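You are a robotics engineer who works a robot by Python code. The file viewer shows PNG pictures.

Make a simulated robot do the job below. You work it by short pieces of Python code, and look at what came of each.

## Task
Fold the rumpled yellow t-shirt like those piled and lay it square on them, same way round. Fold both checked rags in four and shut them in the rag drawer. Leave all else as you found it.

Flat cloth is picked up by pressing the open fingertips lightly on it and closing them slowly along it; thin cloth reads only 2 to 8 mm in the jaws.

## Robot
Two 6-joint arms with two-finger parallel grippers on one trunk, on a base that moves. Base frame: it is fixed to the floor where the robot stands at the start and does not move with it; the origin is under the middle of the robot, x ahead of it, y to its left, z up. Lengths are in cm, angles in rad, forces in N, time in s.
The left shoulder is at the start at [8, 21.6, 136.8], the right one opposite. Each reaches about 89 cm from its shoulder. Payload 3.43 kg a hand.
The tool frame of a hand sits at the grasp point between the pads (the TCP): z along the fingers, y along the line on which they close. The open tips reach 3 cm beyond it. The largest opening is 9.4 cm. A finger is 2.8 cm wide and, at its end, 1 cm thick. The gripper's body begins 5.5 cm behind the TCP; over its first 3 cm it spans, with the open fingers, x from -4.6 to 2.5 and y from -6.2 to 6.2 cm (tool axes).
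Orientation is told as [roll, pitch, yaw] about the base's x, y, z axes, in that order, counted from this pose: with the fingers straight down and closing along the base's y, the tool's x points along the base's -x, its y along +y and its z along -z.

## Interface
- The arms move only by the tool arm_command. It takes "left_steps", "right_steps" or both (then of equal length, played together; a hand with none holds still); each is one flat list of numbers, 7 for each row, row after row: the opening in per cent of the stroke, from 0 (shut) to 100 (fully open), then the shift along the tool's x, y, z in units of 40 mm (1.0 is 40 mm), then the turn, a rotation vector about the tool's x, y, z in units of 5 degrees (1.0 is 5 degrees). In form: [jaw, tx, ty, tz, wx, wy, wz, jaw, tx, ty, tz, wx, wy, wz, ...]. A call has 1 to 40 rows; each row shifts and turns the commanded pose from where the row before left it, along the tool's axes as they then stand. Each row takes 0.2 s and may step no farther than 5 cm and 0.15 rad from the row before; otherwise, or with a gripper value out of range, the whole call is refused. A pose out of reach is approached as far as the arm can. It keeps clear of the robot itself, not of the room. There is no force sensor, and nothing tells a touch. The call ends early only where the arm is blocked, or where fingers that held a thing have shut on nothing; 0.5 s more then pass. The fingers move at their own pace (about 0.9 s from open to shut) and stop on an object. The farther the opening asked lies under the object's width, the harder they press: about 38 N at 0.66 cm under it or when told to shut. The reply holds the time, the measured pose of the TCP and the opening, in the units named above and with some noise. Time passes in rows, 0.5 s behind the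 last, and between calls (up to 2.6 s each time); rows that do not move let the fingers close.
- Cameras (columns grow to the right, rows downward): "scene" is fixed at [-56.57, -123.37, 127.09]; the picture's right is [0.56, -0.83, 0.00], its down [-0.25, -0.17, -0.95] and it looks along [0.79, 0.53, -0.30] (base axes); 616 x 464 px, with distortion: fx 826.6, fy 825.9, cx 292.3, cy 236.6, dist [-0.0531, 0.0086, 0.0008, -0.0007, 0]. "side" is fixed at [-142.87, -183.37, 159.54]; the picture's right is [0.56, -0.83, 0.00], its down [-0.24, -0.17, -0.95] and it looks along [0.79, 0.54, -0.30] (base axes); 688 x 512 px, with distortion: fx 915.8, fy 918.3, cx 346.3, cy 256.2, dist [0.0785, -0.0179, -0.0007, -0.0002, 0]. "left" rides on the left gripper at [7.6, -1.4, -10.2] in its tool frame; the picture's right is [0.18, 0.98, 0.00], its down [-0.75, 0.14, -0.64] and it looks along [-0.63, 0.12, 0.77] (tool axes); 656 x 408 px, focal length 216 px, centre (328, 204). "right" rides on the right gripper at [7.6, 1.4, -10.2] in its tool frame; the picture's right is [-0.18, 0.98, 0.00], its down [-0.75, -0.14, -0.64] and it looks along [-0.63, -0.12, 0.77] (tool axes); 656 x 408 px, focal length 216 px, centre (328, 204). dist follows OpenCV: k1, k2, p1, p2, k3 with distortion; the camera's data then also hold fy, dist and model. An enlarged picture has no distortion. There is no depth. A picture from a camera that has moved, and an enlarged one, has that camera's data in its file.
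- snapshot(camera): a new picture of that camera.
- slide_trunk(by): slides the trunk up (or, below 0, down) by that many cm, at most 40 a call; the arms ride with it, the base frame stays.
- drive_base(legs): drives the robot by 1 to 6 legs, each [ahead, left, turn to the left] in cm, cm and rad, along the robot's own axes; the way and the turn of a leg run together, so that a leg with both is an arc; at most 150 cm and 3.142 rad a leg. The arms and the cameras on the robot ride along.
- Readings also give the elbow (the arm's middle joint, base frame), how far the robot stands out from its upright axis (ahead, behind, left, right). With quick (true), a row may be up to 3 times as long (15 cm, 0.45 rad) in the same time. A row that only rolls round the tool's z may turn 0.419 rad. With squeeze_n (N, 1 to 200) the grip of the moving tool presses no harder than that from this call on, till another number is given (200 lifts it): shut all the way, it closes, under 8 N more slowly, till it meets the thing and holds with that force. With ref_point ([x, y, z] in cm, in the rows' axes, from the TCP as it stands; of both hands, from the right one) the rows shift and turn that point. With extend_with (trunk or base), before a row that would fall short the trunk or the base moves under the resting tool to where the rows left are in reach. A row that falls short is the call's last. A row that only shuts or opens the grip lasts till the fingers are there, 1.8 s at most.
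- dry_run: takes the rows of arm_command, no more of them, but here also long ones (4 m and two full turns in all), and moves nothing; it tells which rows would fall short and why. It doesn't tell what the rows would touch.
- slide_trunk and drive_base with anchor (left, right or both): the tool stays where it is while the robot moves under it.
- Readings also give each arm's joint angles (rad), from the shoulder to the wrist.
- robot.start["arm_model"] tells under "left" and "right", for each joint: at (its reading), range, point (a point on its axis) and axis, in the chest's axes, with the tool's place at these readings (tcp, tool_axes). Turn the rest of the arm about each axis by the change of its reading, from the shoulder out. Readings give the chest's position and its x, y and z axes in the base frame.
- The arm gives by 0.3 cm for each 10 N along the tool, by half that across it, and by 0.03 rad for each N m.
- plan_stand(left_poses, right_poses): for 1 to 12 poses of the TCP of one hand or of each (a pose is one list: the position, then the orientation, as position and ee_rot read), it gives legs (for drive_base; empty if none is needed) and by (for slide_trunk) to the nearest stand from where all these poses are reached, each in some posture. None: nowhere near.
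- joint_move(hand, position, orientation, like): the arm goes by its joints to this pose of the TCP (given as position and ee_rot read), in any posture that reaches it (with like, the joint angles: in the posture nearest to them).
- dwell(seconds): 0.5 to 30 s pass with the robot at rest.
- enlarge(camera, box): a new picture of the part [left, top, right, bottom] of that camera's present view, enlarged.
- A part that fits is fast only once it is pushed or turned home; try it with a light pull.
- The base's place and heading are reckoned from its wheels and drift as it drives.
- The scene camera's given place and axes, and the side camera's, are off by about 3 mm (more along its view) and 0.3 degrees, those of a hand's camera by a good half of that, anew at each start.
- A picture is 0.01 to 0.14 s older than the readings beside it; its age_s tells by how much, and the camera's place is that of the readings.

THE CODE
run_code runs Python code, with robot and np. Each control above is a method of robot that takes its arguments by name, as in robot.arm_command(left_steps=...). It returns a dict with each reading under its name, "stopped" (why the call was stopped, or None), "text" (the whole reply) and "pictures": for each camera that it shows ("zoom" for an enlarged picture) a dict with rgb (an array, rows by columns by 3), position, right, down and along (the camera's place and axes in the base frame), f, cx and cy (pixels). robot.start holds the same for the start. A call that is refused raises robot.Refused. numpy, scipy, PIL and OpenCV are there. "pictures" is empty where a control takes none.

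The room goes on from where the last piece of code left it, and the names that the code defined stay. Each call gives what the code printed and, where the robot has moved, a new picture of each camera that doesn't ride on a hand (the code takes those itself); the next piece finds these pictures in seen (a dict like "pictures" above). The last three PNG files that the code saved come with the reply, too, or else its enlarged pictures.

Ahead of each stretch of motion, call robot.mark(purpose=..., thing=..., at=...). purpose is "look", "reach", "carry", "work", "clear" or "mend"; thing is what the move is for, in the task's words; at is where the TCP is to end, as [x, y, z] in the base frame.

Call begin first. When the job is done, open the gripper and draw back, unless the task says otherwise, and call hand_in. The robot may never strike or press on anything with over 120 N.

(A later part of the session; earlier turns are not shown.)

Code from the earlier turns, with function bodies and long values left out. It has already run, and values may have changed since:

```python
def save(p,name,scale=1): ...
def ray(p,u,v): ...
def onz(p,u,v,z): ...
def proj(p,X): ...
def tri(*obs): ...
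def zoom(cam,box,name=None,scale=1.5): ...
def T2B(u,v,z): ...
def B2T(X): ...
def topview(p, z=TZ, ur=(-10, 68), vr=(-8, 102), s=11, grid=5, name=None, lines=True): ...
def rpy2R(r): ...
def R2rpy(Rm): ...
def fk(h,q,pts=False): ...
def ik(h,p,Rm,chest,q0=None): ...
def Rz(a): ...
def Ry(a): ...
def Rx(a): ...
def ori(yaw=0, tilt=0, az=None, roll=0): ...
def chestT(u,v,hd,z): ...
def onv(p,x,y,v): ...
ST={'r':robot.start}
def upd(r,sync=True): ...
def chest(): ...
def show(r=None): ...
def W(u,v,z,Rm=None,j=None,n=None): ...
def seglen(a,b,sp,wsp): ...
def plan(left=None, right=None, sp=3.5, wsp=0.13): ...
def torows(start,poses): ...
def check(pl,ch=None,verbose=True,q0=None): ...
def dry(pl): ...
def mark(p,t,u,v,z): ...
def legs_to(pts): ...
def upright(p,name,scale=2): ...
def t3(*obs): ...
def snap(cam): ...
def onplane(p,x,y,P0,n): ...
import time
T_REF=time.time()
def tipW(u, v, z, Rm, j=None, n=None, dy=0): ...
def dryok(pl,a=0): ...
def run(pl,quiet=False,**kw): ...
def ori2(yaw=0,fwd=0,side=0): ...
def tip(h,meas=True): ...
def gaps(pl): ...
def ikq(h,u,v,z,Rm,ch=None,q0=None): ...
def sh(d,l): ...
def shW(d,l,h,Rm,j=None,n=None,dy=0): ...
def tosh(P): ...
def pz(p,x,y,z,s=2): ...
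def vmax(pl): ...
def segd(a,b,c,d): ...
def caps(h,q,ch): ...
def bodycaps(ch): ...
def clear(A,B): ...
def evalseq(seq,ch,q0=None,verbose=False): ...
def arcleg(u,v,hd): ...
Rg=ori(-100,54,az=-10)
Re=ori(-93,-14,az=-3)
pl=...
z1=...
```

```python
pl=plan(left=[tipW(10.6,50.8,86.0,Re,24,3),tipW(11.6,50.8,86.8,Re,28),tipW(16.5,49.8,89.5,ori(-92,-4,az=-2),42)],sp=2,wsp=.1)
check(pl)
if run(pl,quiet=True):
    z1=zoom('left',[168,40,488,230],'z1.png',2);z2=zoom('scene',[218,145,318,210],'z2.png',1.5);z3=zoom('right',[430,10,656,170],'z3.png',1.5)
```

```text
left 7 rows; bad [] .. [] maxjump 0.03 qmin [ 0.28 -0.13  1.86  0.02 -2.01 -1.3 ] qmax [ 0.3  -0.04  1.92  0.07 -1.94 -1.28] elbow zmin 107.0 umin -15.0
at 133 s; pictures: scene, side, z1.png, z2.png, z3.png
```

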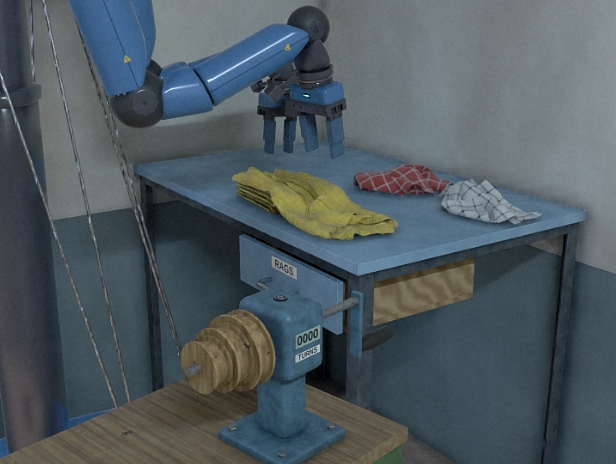

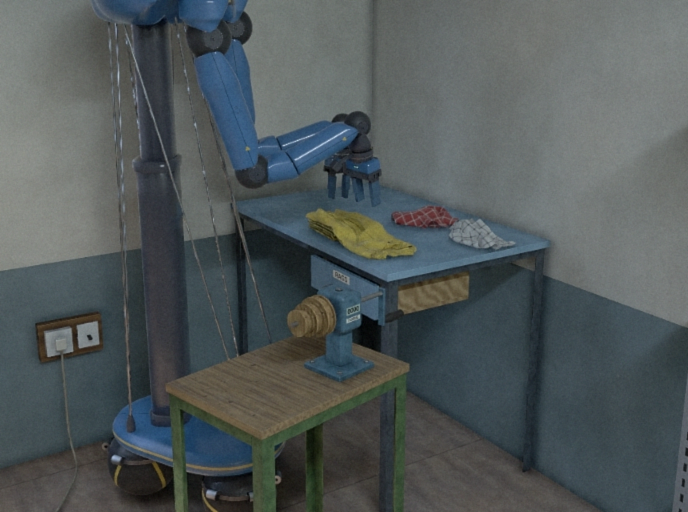

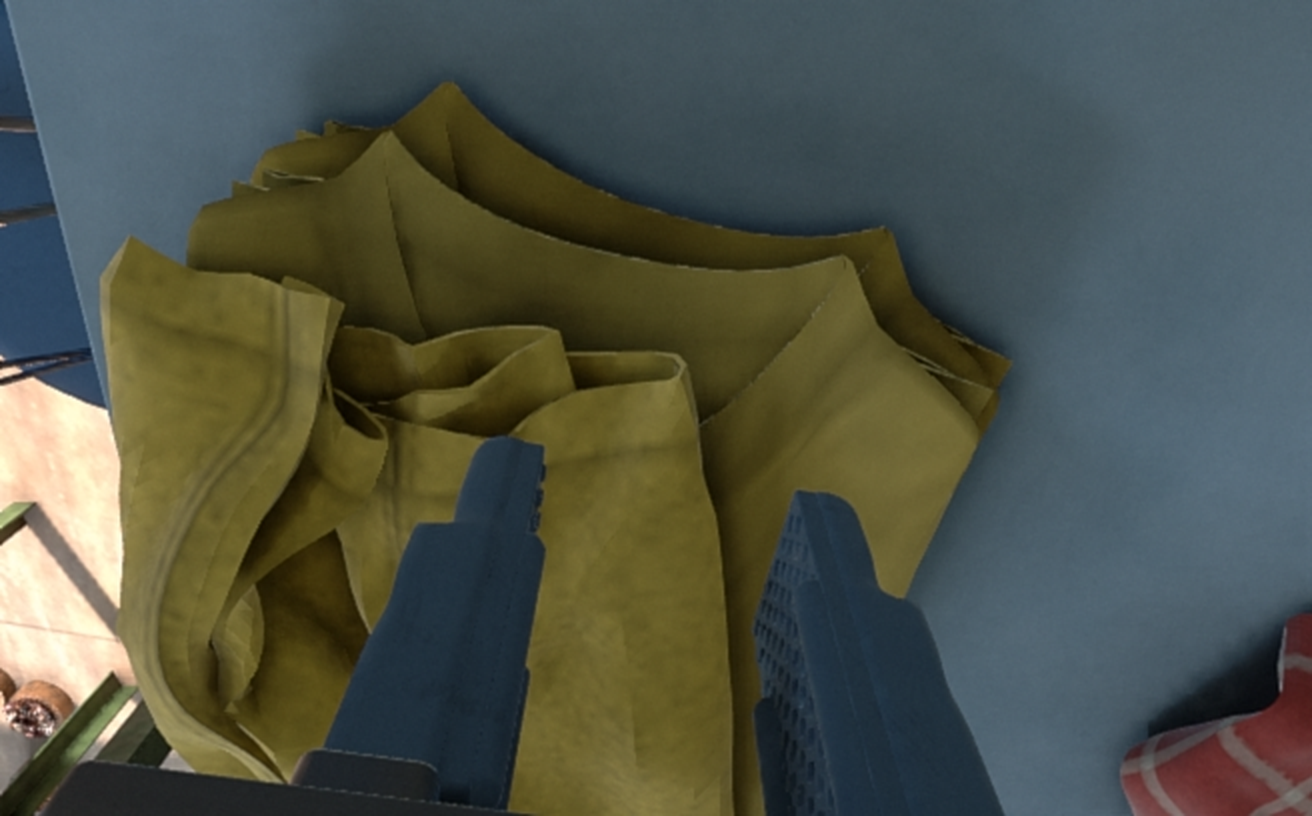

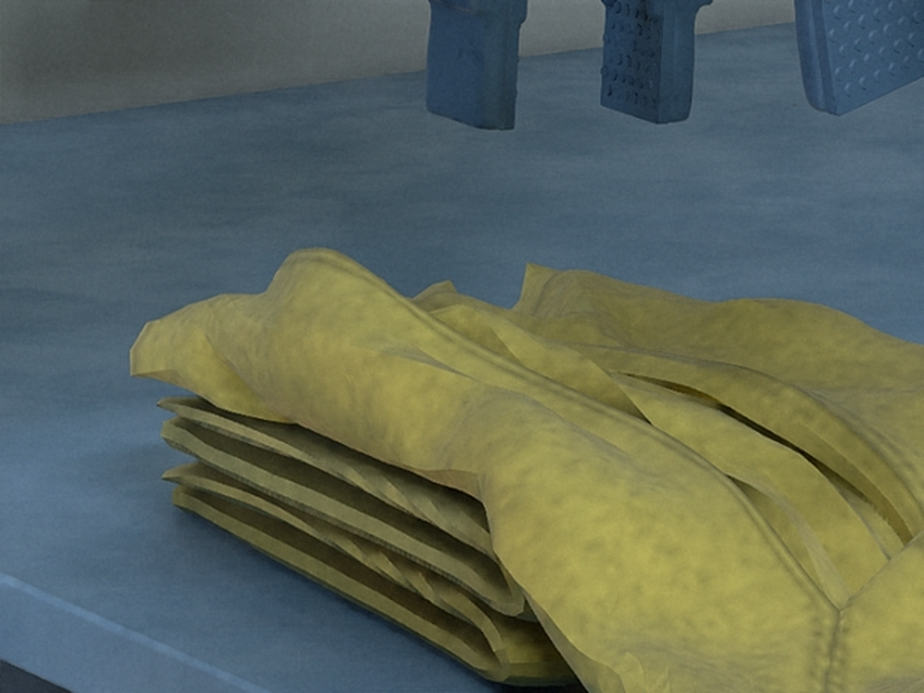

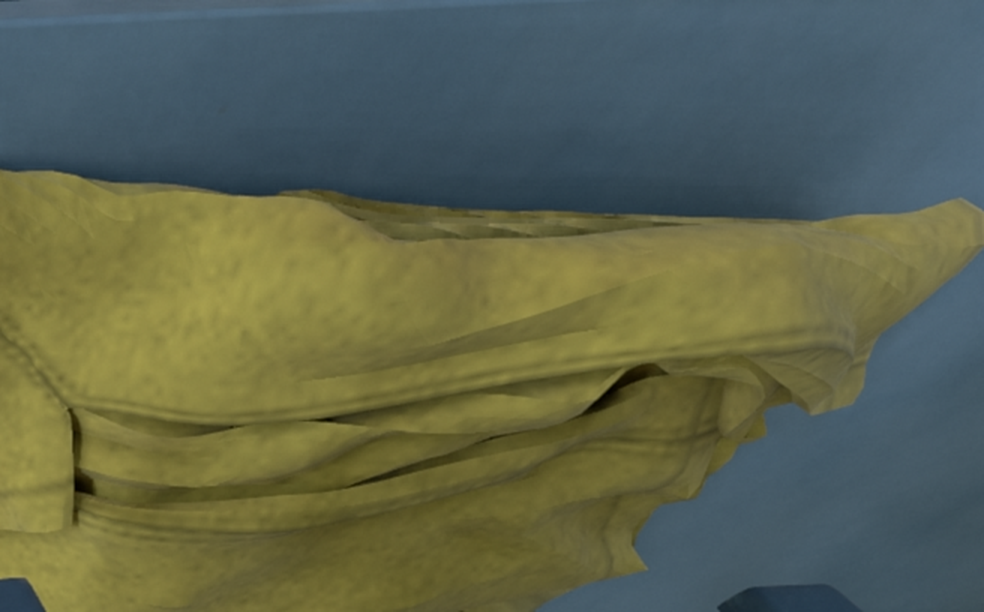

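```python
print(t3((z1,683,368),(z3,647/.75,570/.75)),t3((z1,683,368),(z2,527/.75,265/.75)),'near',t3((z1,103,275),(z3,962/.75,199/.75)),[pz(z1,x,y,84.6) for x,y in [(700,440),(716,520),(727,680)]])
Rg=ori(-92,-2,az=-2)
pl=plan(left=[tipW(17.3,49.2,86.5,Rg,42),tipW(17.3,49.2,84.25,Rg,42,3),tipW(16.6,49.2,84.2,Rg,0,7),tipW(16.6,49.2,84.2,Rg,0,1)],sp=2)
if run(pl):
    z1=zoom('left',[168,40,488,230],'z1.png',1.5);z2=zoom('scene',[218,145,318,210],'z2.png',1.5)
```

```text
(array([16.4 , 51.63, 85.67]), [0.01, 0.01]) (array([16.29, 51.5 , 85.07]), [0.13, 0.13]) near (array([ 4.59, 51.03, 84.52]), [0.02, 0.02]) [array([17. , 49.8, 84.6]), array([17.7, 48. , 84.6]), array([18.9, 43.5, 84.6])]
left uvz [16.6  49.3  87.15] rpy [ -2.1  -0.2 -92.1] w 0.24 q [ 0.27 -0.07  0.    1.78  0.01 -1.74 -1.27] elbow [-13.  60. 107.]
right uvz [ 5.09 16.83 99.1 ] rpy [  1.6 -12.    8.5] w 5.64 q [-0.38  0.18  0.    1.85  0.11 -1.84 -0.34] elbow [-28.  23. 108.]
t 136.1 stopped None base [-32.7  46.9] -34.8 chest z 143.29
at 136 s; pictures: scene, side, z1.png, z2.png
```

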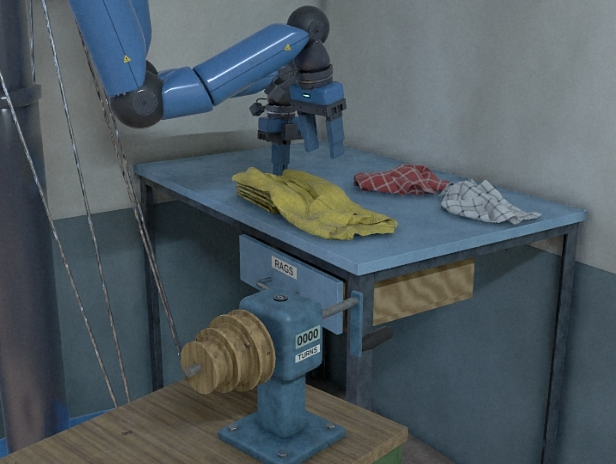

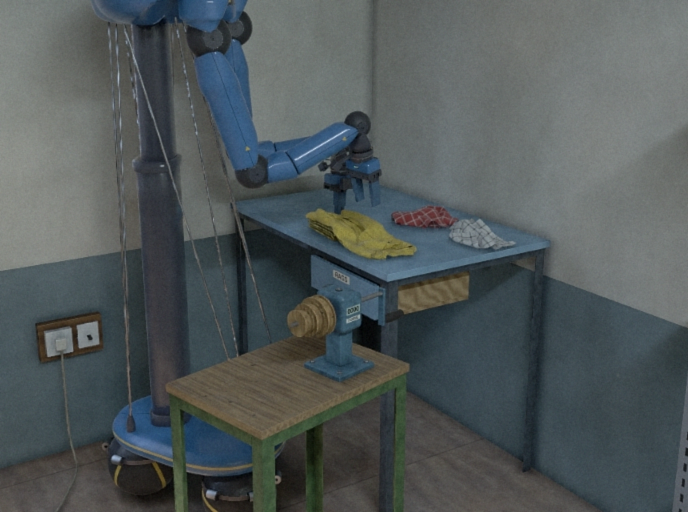

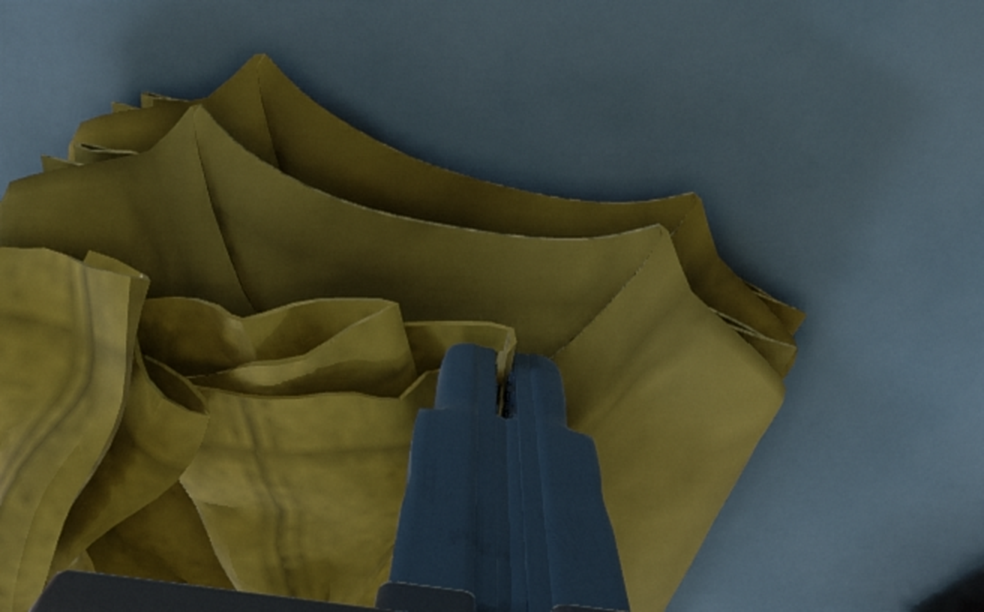

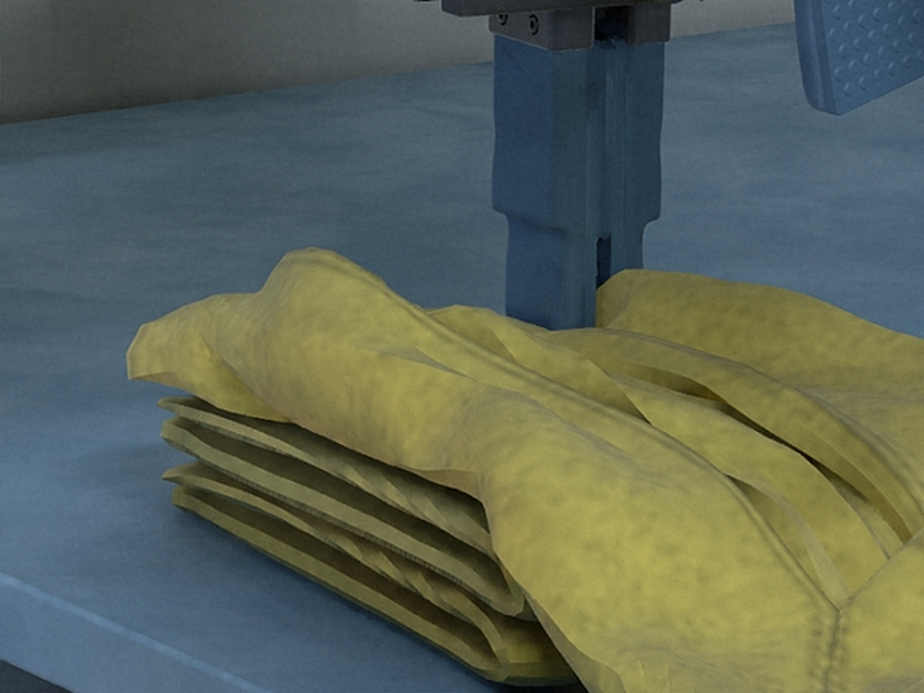

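```python
pl=plan(left=[tipW(18.5,49,85.0,Rg,0),tipW(21.1,48.8,84.7,Rg,0,3)],sp=1.2)
if run(pl,quiet=True):
    z1=zoom('left',[128,40,488,250],'z1.png',2);z2=zoom('scene',[218,145,328,215],'z2.png',1.5);z3=zoom('right',[430,10,656,170],'z3.png',1.5)
```

```text
at 138 s; pictures: scene, side, z1.png, z2.png, z3.png
```

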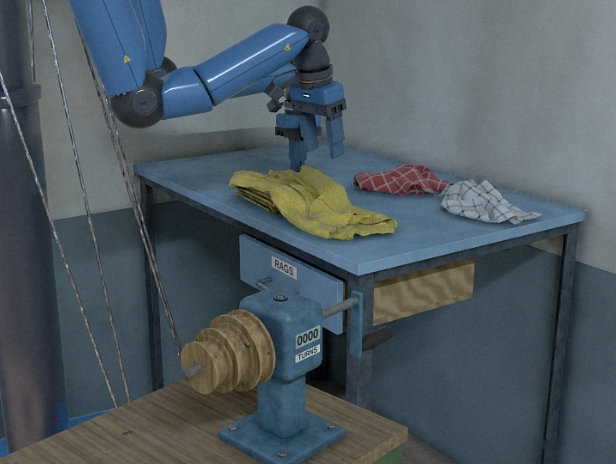

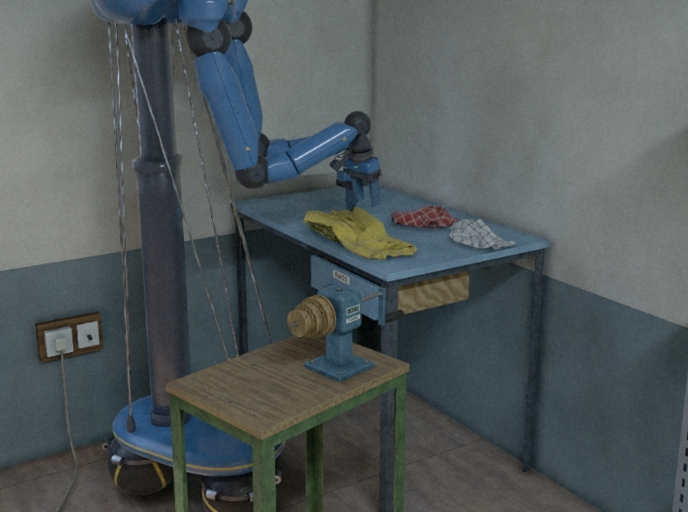

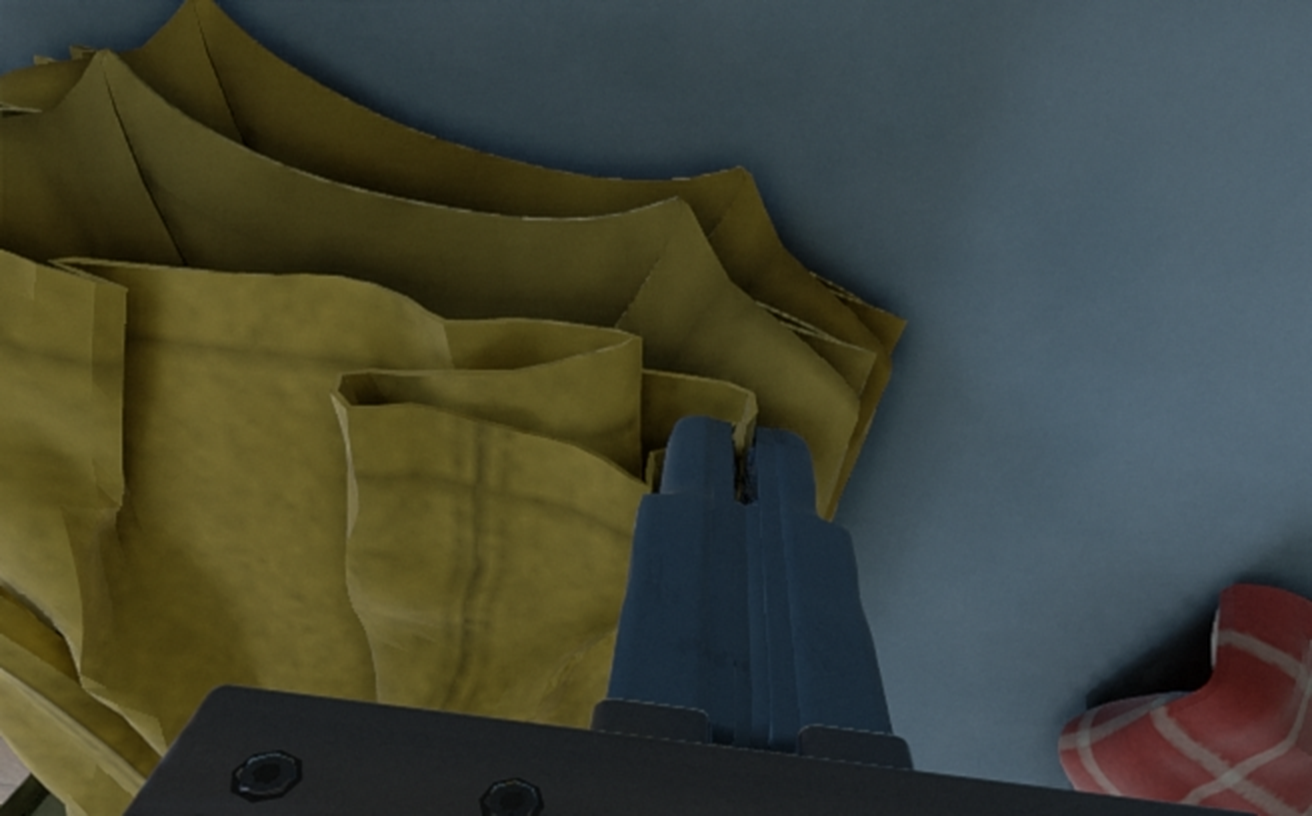

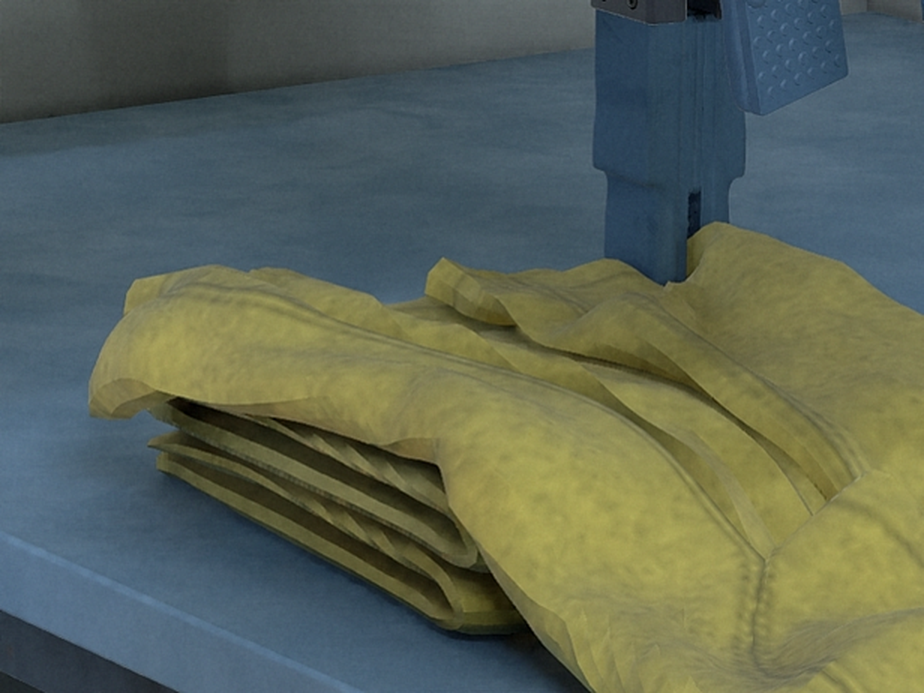

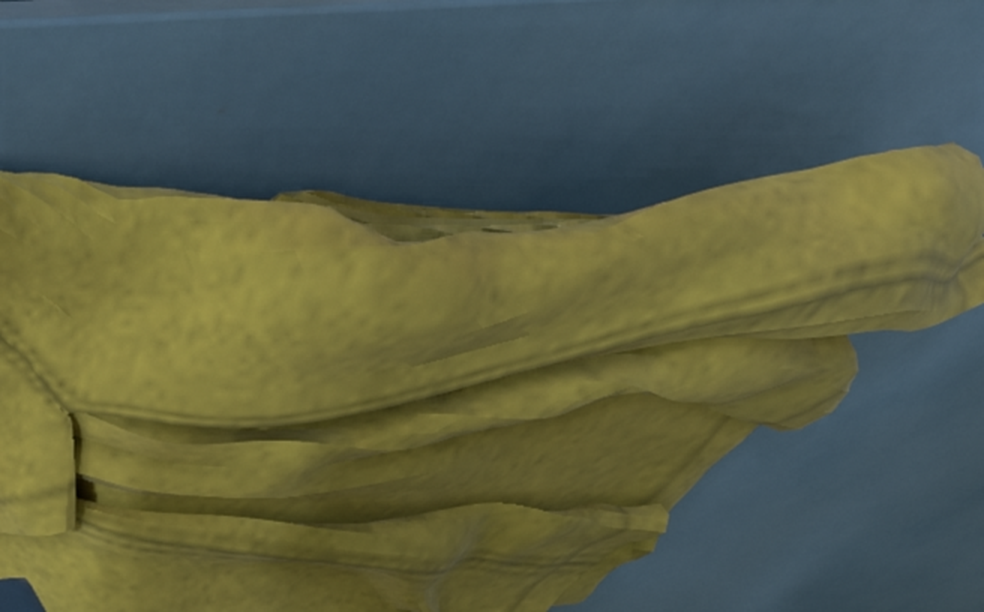

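```python
pl=plan(left=[tipW(22.2,48.8,84.7,Rg,0,1),tipW(22.6,48.8,84.7,Rg,22,3),tipW(22,49,88,Rg,28),tipW(8,49,91,ori(-92,4,az=-2),40)],sp=2.5)
check(pl)
if run(pl,quiet=True):
    z1=zoom('left',[168,40,488,250],'z1.png',2);z2=zoom('scene',[218,145,328,215],'z2.png',1.5);z3=zoom('right',[450,10,656,160],'z3.png',1.5)
```

```text
left 12 rows; bad [] .. [] maxjump 0.1 qmin [ 0.1  -0.33  1.62 -0.03 -1.86 -1.3 ] qmax [ 0.3   0.09  2.22  0.01 -1.74 -1.11] elbow zmin 107.0 umin -21.0
at 141 s; pictures: scene, side, z1.png, z2.png, z3.png
```

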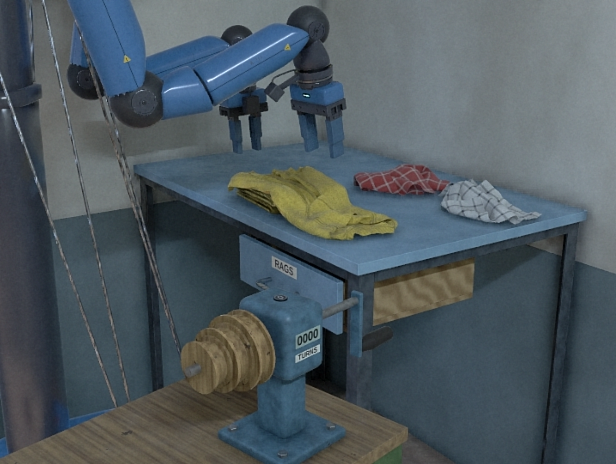

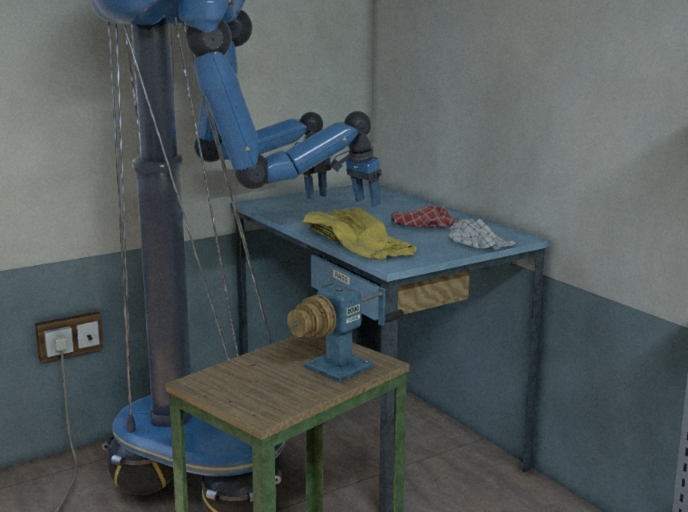

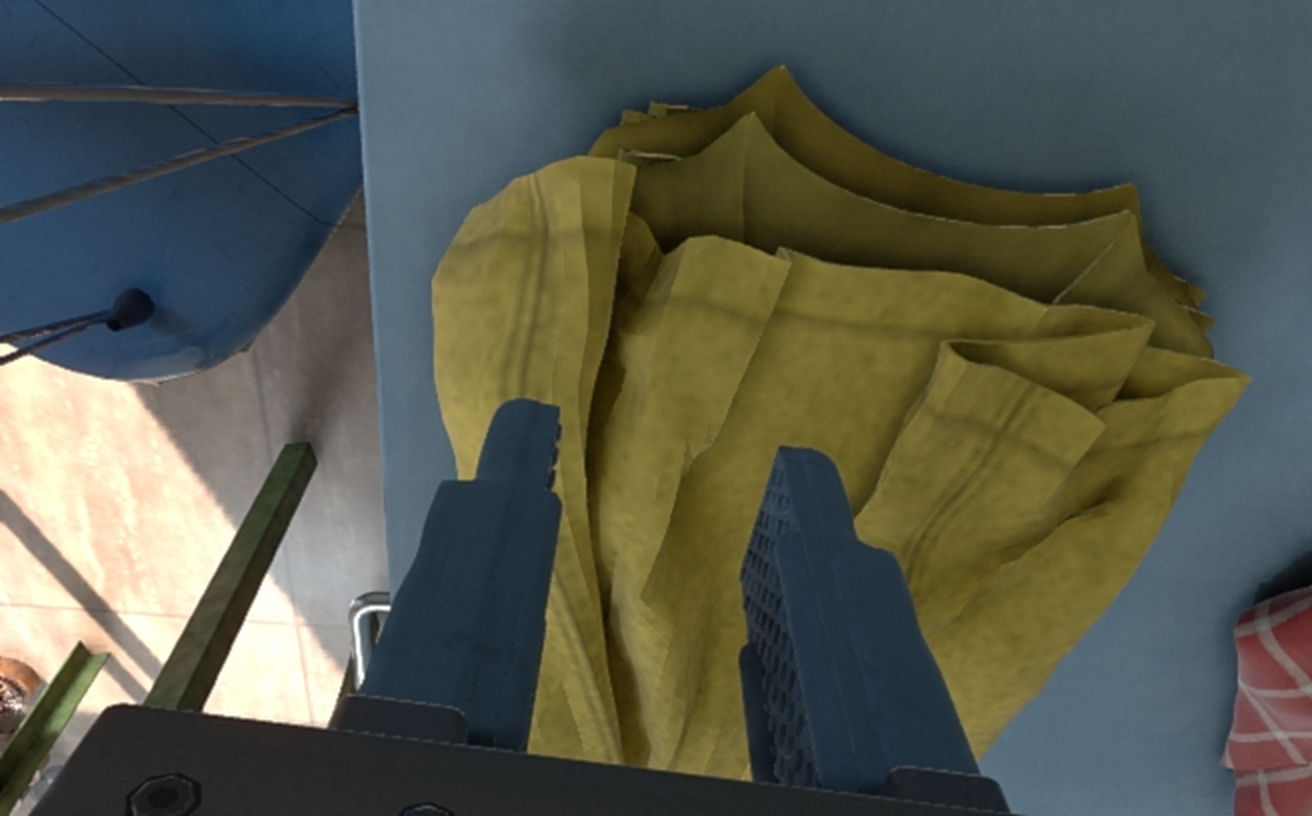

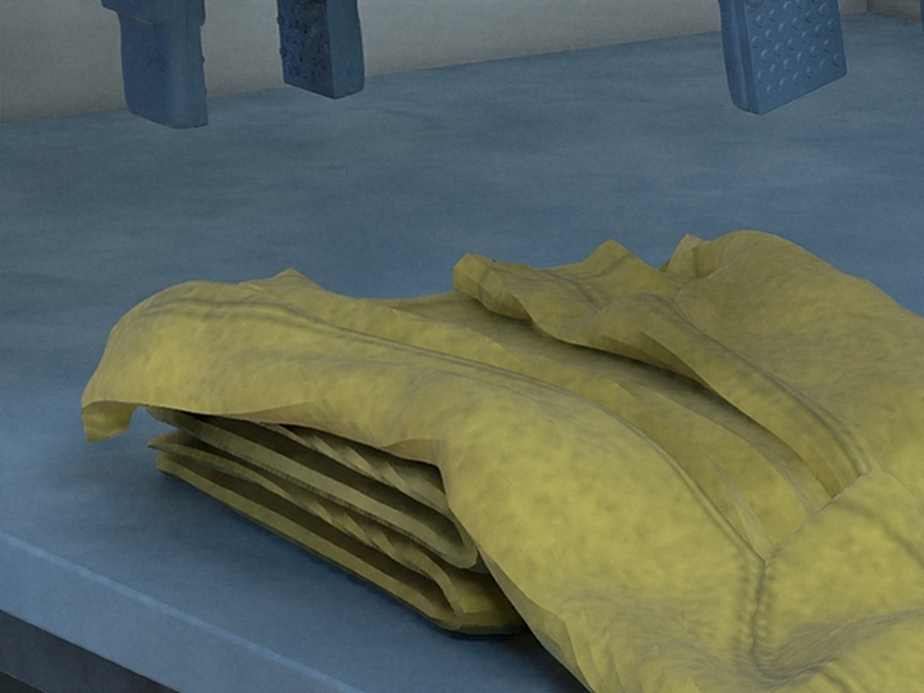

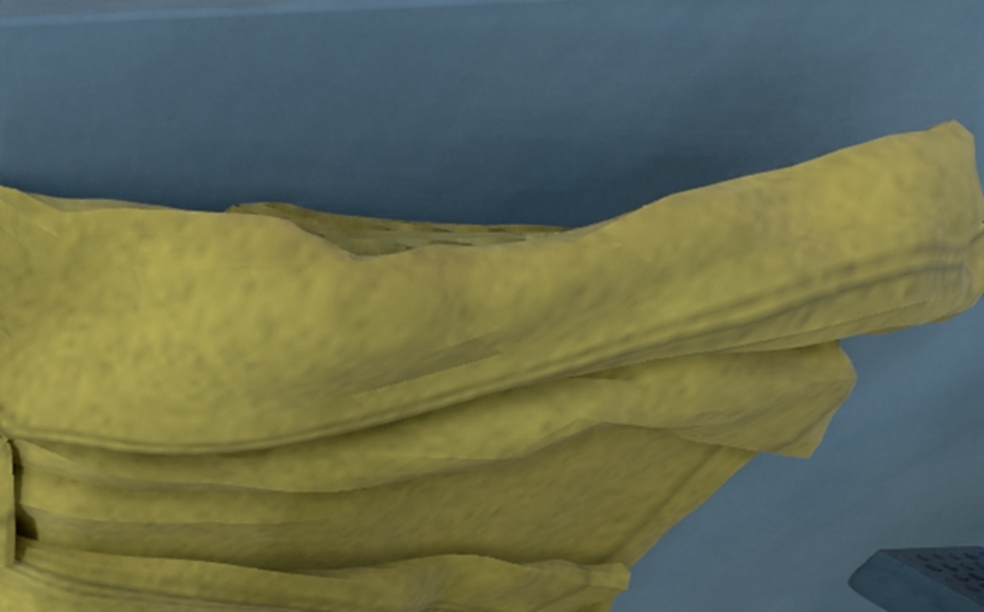

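```python
print('inner edge',[pz(z1,x,y,85.8) for x,y in [(635,165),(612,300),(588,420)]],'seam',[pz(z1,x,y,85.8) for x,y in [(532,180),(535,300),(515,390)]],'outer',[pz(z1,x,y,84) for x,y in [(470,210),(432,285),(445,420)]],'next',[pz(z1,x,y,85.3) for x,y in [(690,238),(650,300),(790,262)]])
print(t3((z1,790,262),(z3,808/.75,457/.75)),t3((z1,690,238),(z3,857/.75,375/.75)),t3((z1,1252,378),(z2,690/.75,235/.75)))
Rg=ori(-92,2,az=-2)
pl=plan(left=[tipW(4.6,49.4,87,Rg,46),tipW(4.6,49.4,84.5,Rg,46,3),tipW(5.6,49.4,84.5,Rg,0,6),tipW(5.6,49.4,84.5,Rg,0,1)],sp=2)
check(pl)
```

```text
inner edge [array([ 7.2, 53.4, 85.8]), array([ 7.1, 50.8, 85.8]), array([ 6.8, 48. , 85.8])] seam [array([ 5.3, 52.9, 85.8]), array([ 5.4, 50.6, 85.8]), array([ 5.1, 48.6, 85.8])] outer [array([ 3.9, 51.7, 84. ]), array([ 3.1, 50. , 84. ]), array([ 3.3, 46.7, 84. ])] next [array([ 8.6, 52.1, 85.3]), array([ 7.9, 50.8, 85.3]), array([10.8, 51.9, 85.3])]
(array([10.64, 52.09, 85.83]), [0.02, 0.02]) (array([ 8.57, 52.07, 85.06]), [0.03, 0.03]) (array([22.87, 50.77, 84.99]), [0.23, 0.23])
left 13 rows; bad [] .. [] maxjump 0.04 qmin [ 0.05 -0.42  2.07 -0.03 -1.79 -1.09] qmax [ 0.08 -0.36  2.21 -0.02 -1.64 -1.05] elbow zmin 108.0 umin -23.0
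at 141 s; pictures: none, as the robot has not moved
```

```python
pl=plan(left=[tipW(5.0,50.4,87.5,Rg,51),tipW(5.0,50.4,84.45,Rg,51,3),tipW(6.7,50.3,84.5,Rg,0,6),tipW(6.7,50.3,84.5,Rg,0,1)],sp=2)
if run(pl):
    Re=ori(-92,-12,az=-2)
    pl=plan(left=[tipW(8,50,85.9,ori(-92,-5,az=-2),0,2),tipW(9.4,49.7,85.6,Re,0,2),tipW(10.4,49.7,85.6,Re,24,3),tipW(11.8,49.7,86.3,Re,28),tipW(15,44,93,ori(-100,4,az=-40),45),tipW(20,26,94,ori(-160,5,az=-60),52)],sp=3,wsp=.13)
    check(pl);mark('reach','yellow t-shirt',19,20,93)
    run(pl)
    z1=zoom('left',[100,0,560,260],'z1.png',1.5);z2=zoom('scene',[218,145,408,255],'z2.png',2);z3=zoom('right',[450,10,656,160],'z3.png',1.5)
```

```text
left uvz [ 6.48 50.35 87.43] rpy [  2.   -0.4 -92. ] w 0.4 q [ 0.14 -0.38  0.    2.06 -0.01 -1.64 -1.14] elbow [-23.  65. 108.]
right uvz [ 5.08 16.83 99.11] rpy [  1.6 -12.    8.5] w 5.64 q [-0.38  0.18  0.    1.85  0.11 -1.84 -0.34] elbow [-28.  23. 108.]
t 144.4 stopped None base [-32.7  46.9] -34.8 chest z 143.29
left 21 rows; bad [] .. [] maxjump 0.1 qmin [-0.18 -0.32  1.59  0.01 -1.96 -2.  ] qmax [ 0.27  0.32  2.06  0.07 -1.74 -1.17] elbow zmin 107.0 umin -21.0
left uvz [19.71 26.29 96.95] rpy [   4.9    0.7 -159.9] w 4.92 q [-0.18  0.32  0.    1.6   0.03 -1.83 -2.  ] elbow [ -3.  50. 110.]
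right uvz [ 5.08 16.86 99.12] rpy [  1.6 -12.    8.5] w 5.64 q [-0.38  0.18  0.    1.85  0.11 -1.84 -0.34] elbow [-28.  23. 108.]
t 149.3 stopped None base [-32.7  46.9] -34.8 chest z 143.29
at 149 s; pictures: scene, side, z1.png, z2.png, z3.png
```

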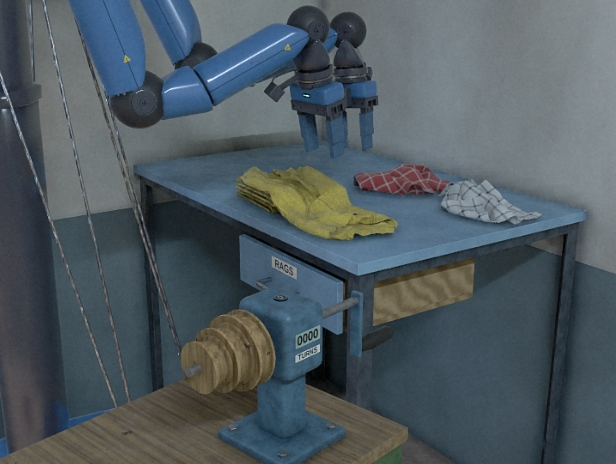

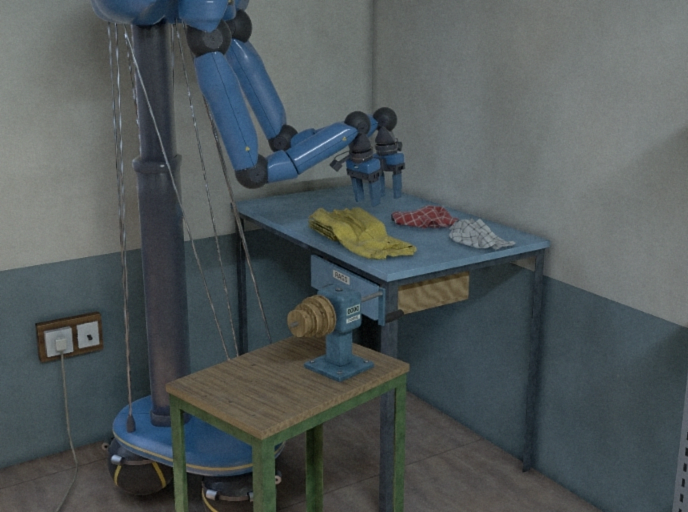

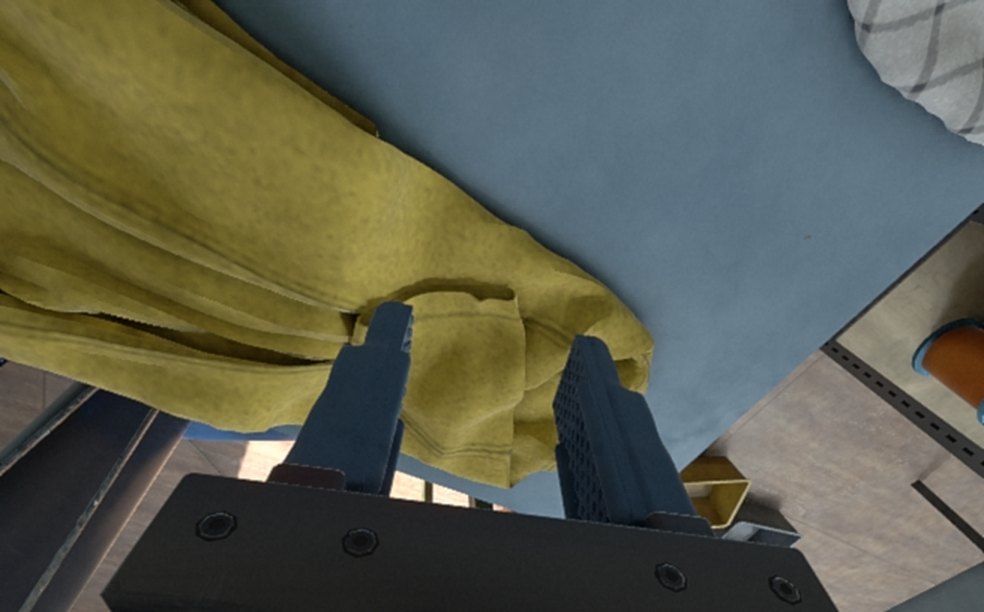

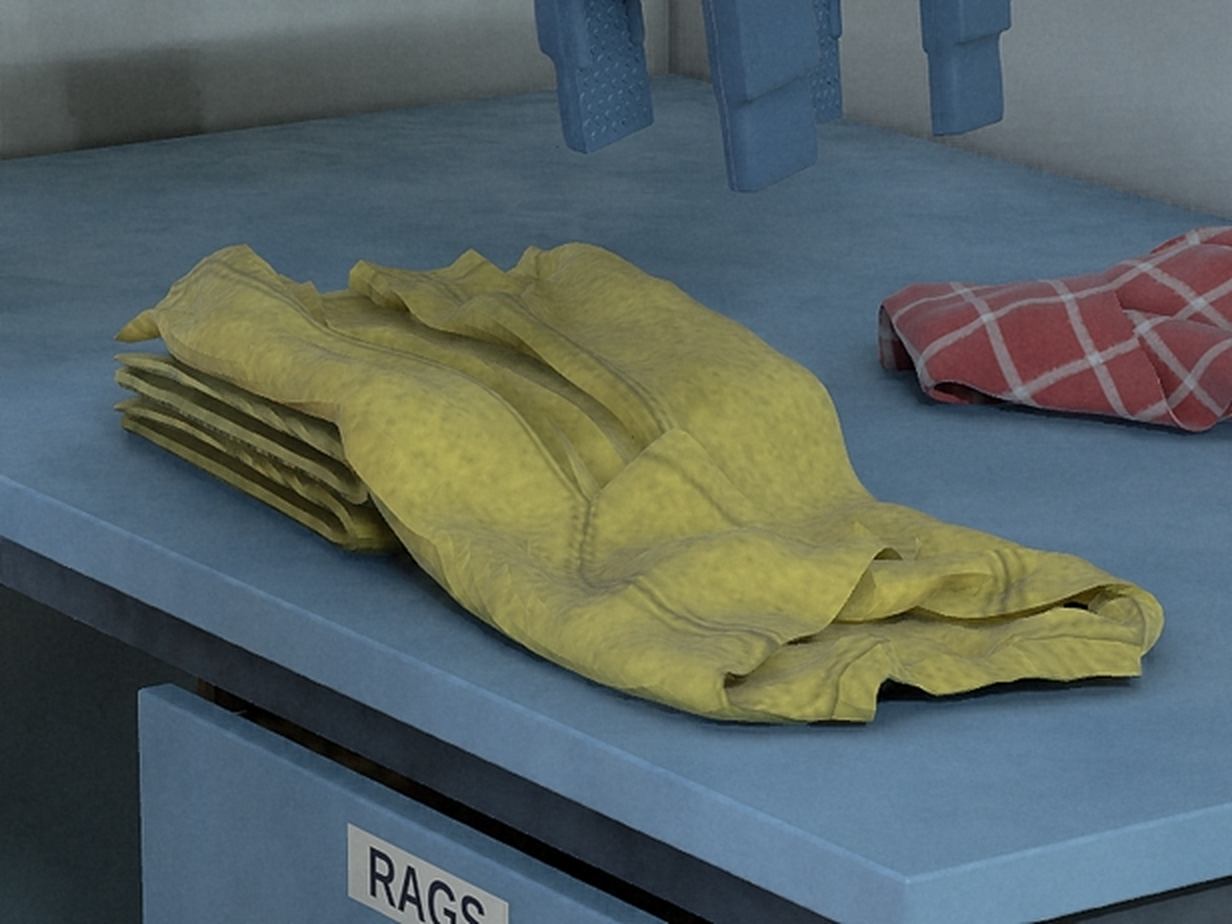

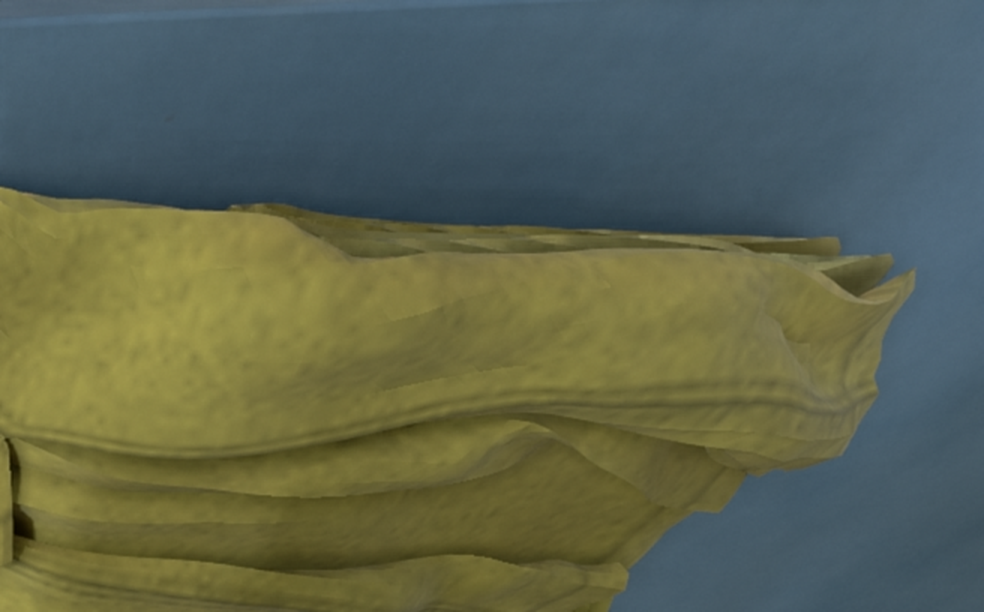

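```python
zR=zoom('right',[220,30,440,200],'zr.png',2)
topview(zR,z=80.8,ur=(0,26),vr=(4,30),s=34,grid=2,name='t1.png');
print((time.time()-T_REF)/60)
```

```text
47.26969219048818
at 149 s; pictures: zr.png, t1.png
```

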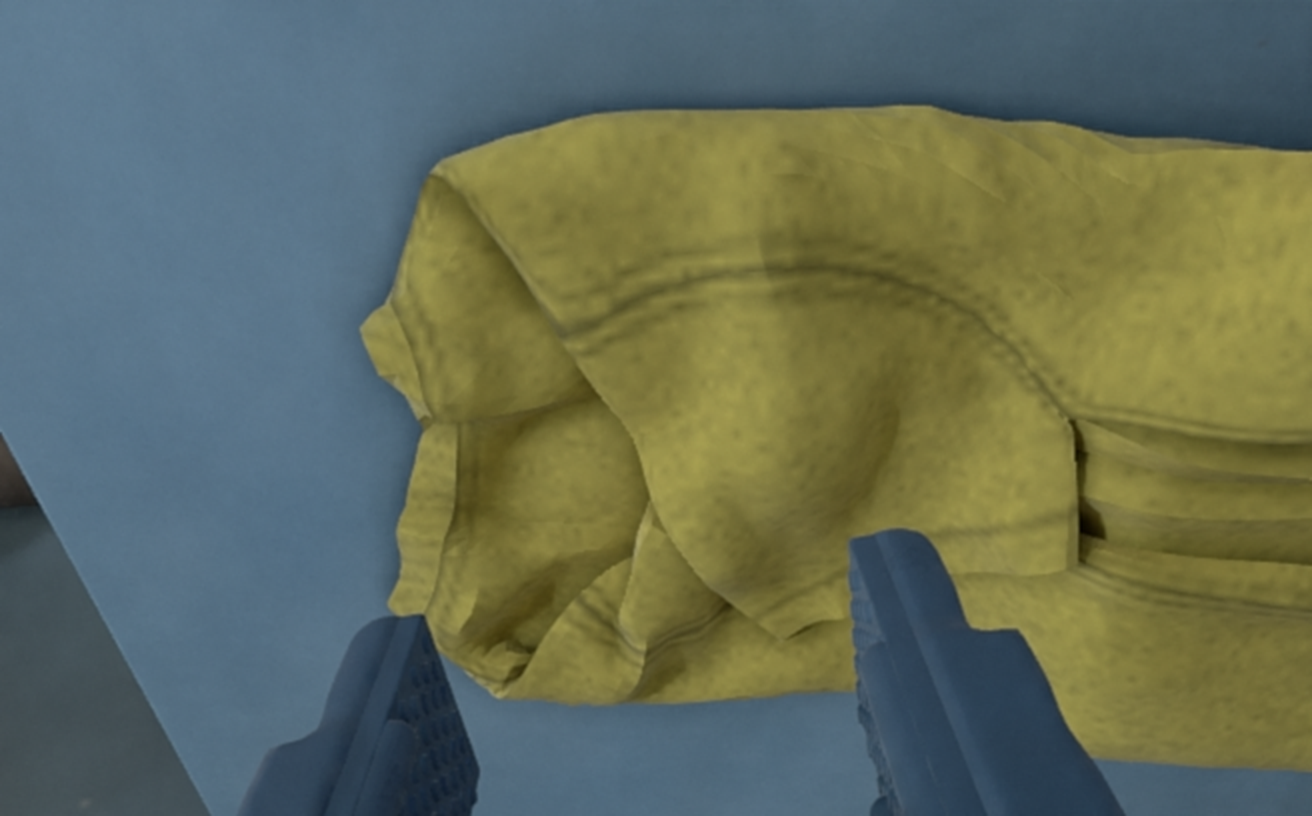

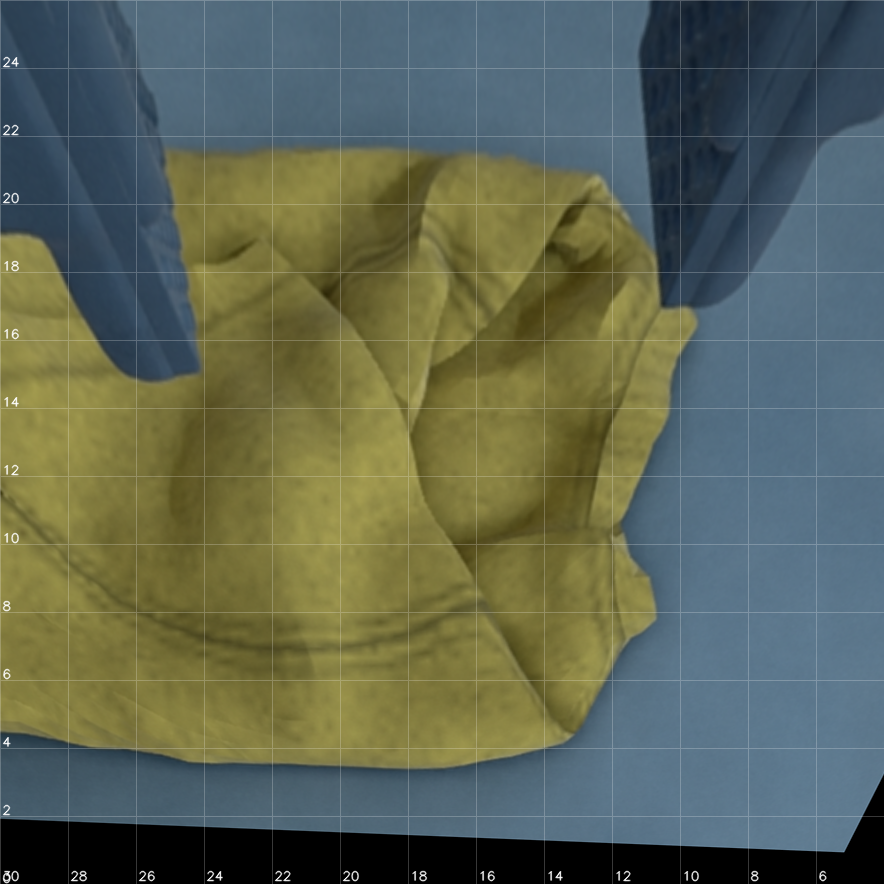

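```python
import time
print((time.time()-T_REF)/60)
show()
```

```text
54.38630296389262
left uvz [19.71 26.29 96.95] rpy [   4.9    0.7 -159.9] w 4.92 q [-0.18  0.32  0.    1.6   0.03 -1.83 -2.  ] elbow [ -3.  50. 110.]
right uvz [ 5.08 16.86 99.12] rpy [  1.6 -12.    8.5] w 5.64 q [-0.38  0.18  0.    1.85  0.11 -1.84 -0.34] elbow [-28.  23. 108.]
t 149.3 stopped None base [-32.7  46.9] -34.8 chest z 143.29
at 149 s; pictures: none, as the robot has not moved
```

```python
pl_=snap('left');pr_=snap('right');ps_=snap('scene')
save(pr_,'a.png',2);save(pl_,'b.png',2)
z=zoom('scene',[250,130,560,330],'c.png',1.5)
```

```text
at 149 s; pictures: a.png, b.png, c.png
```

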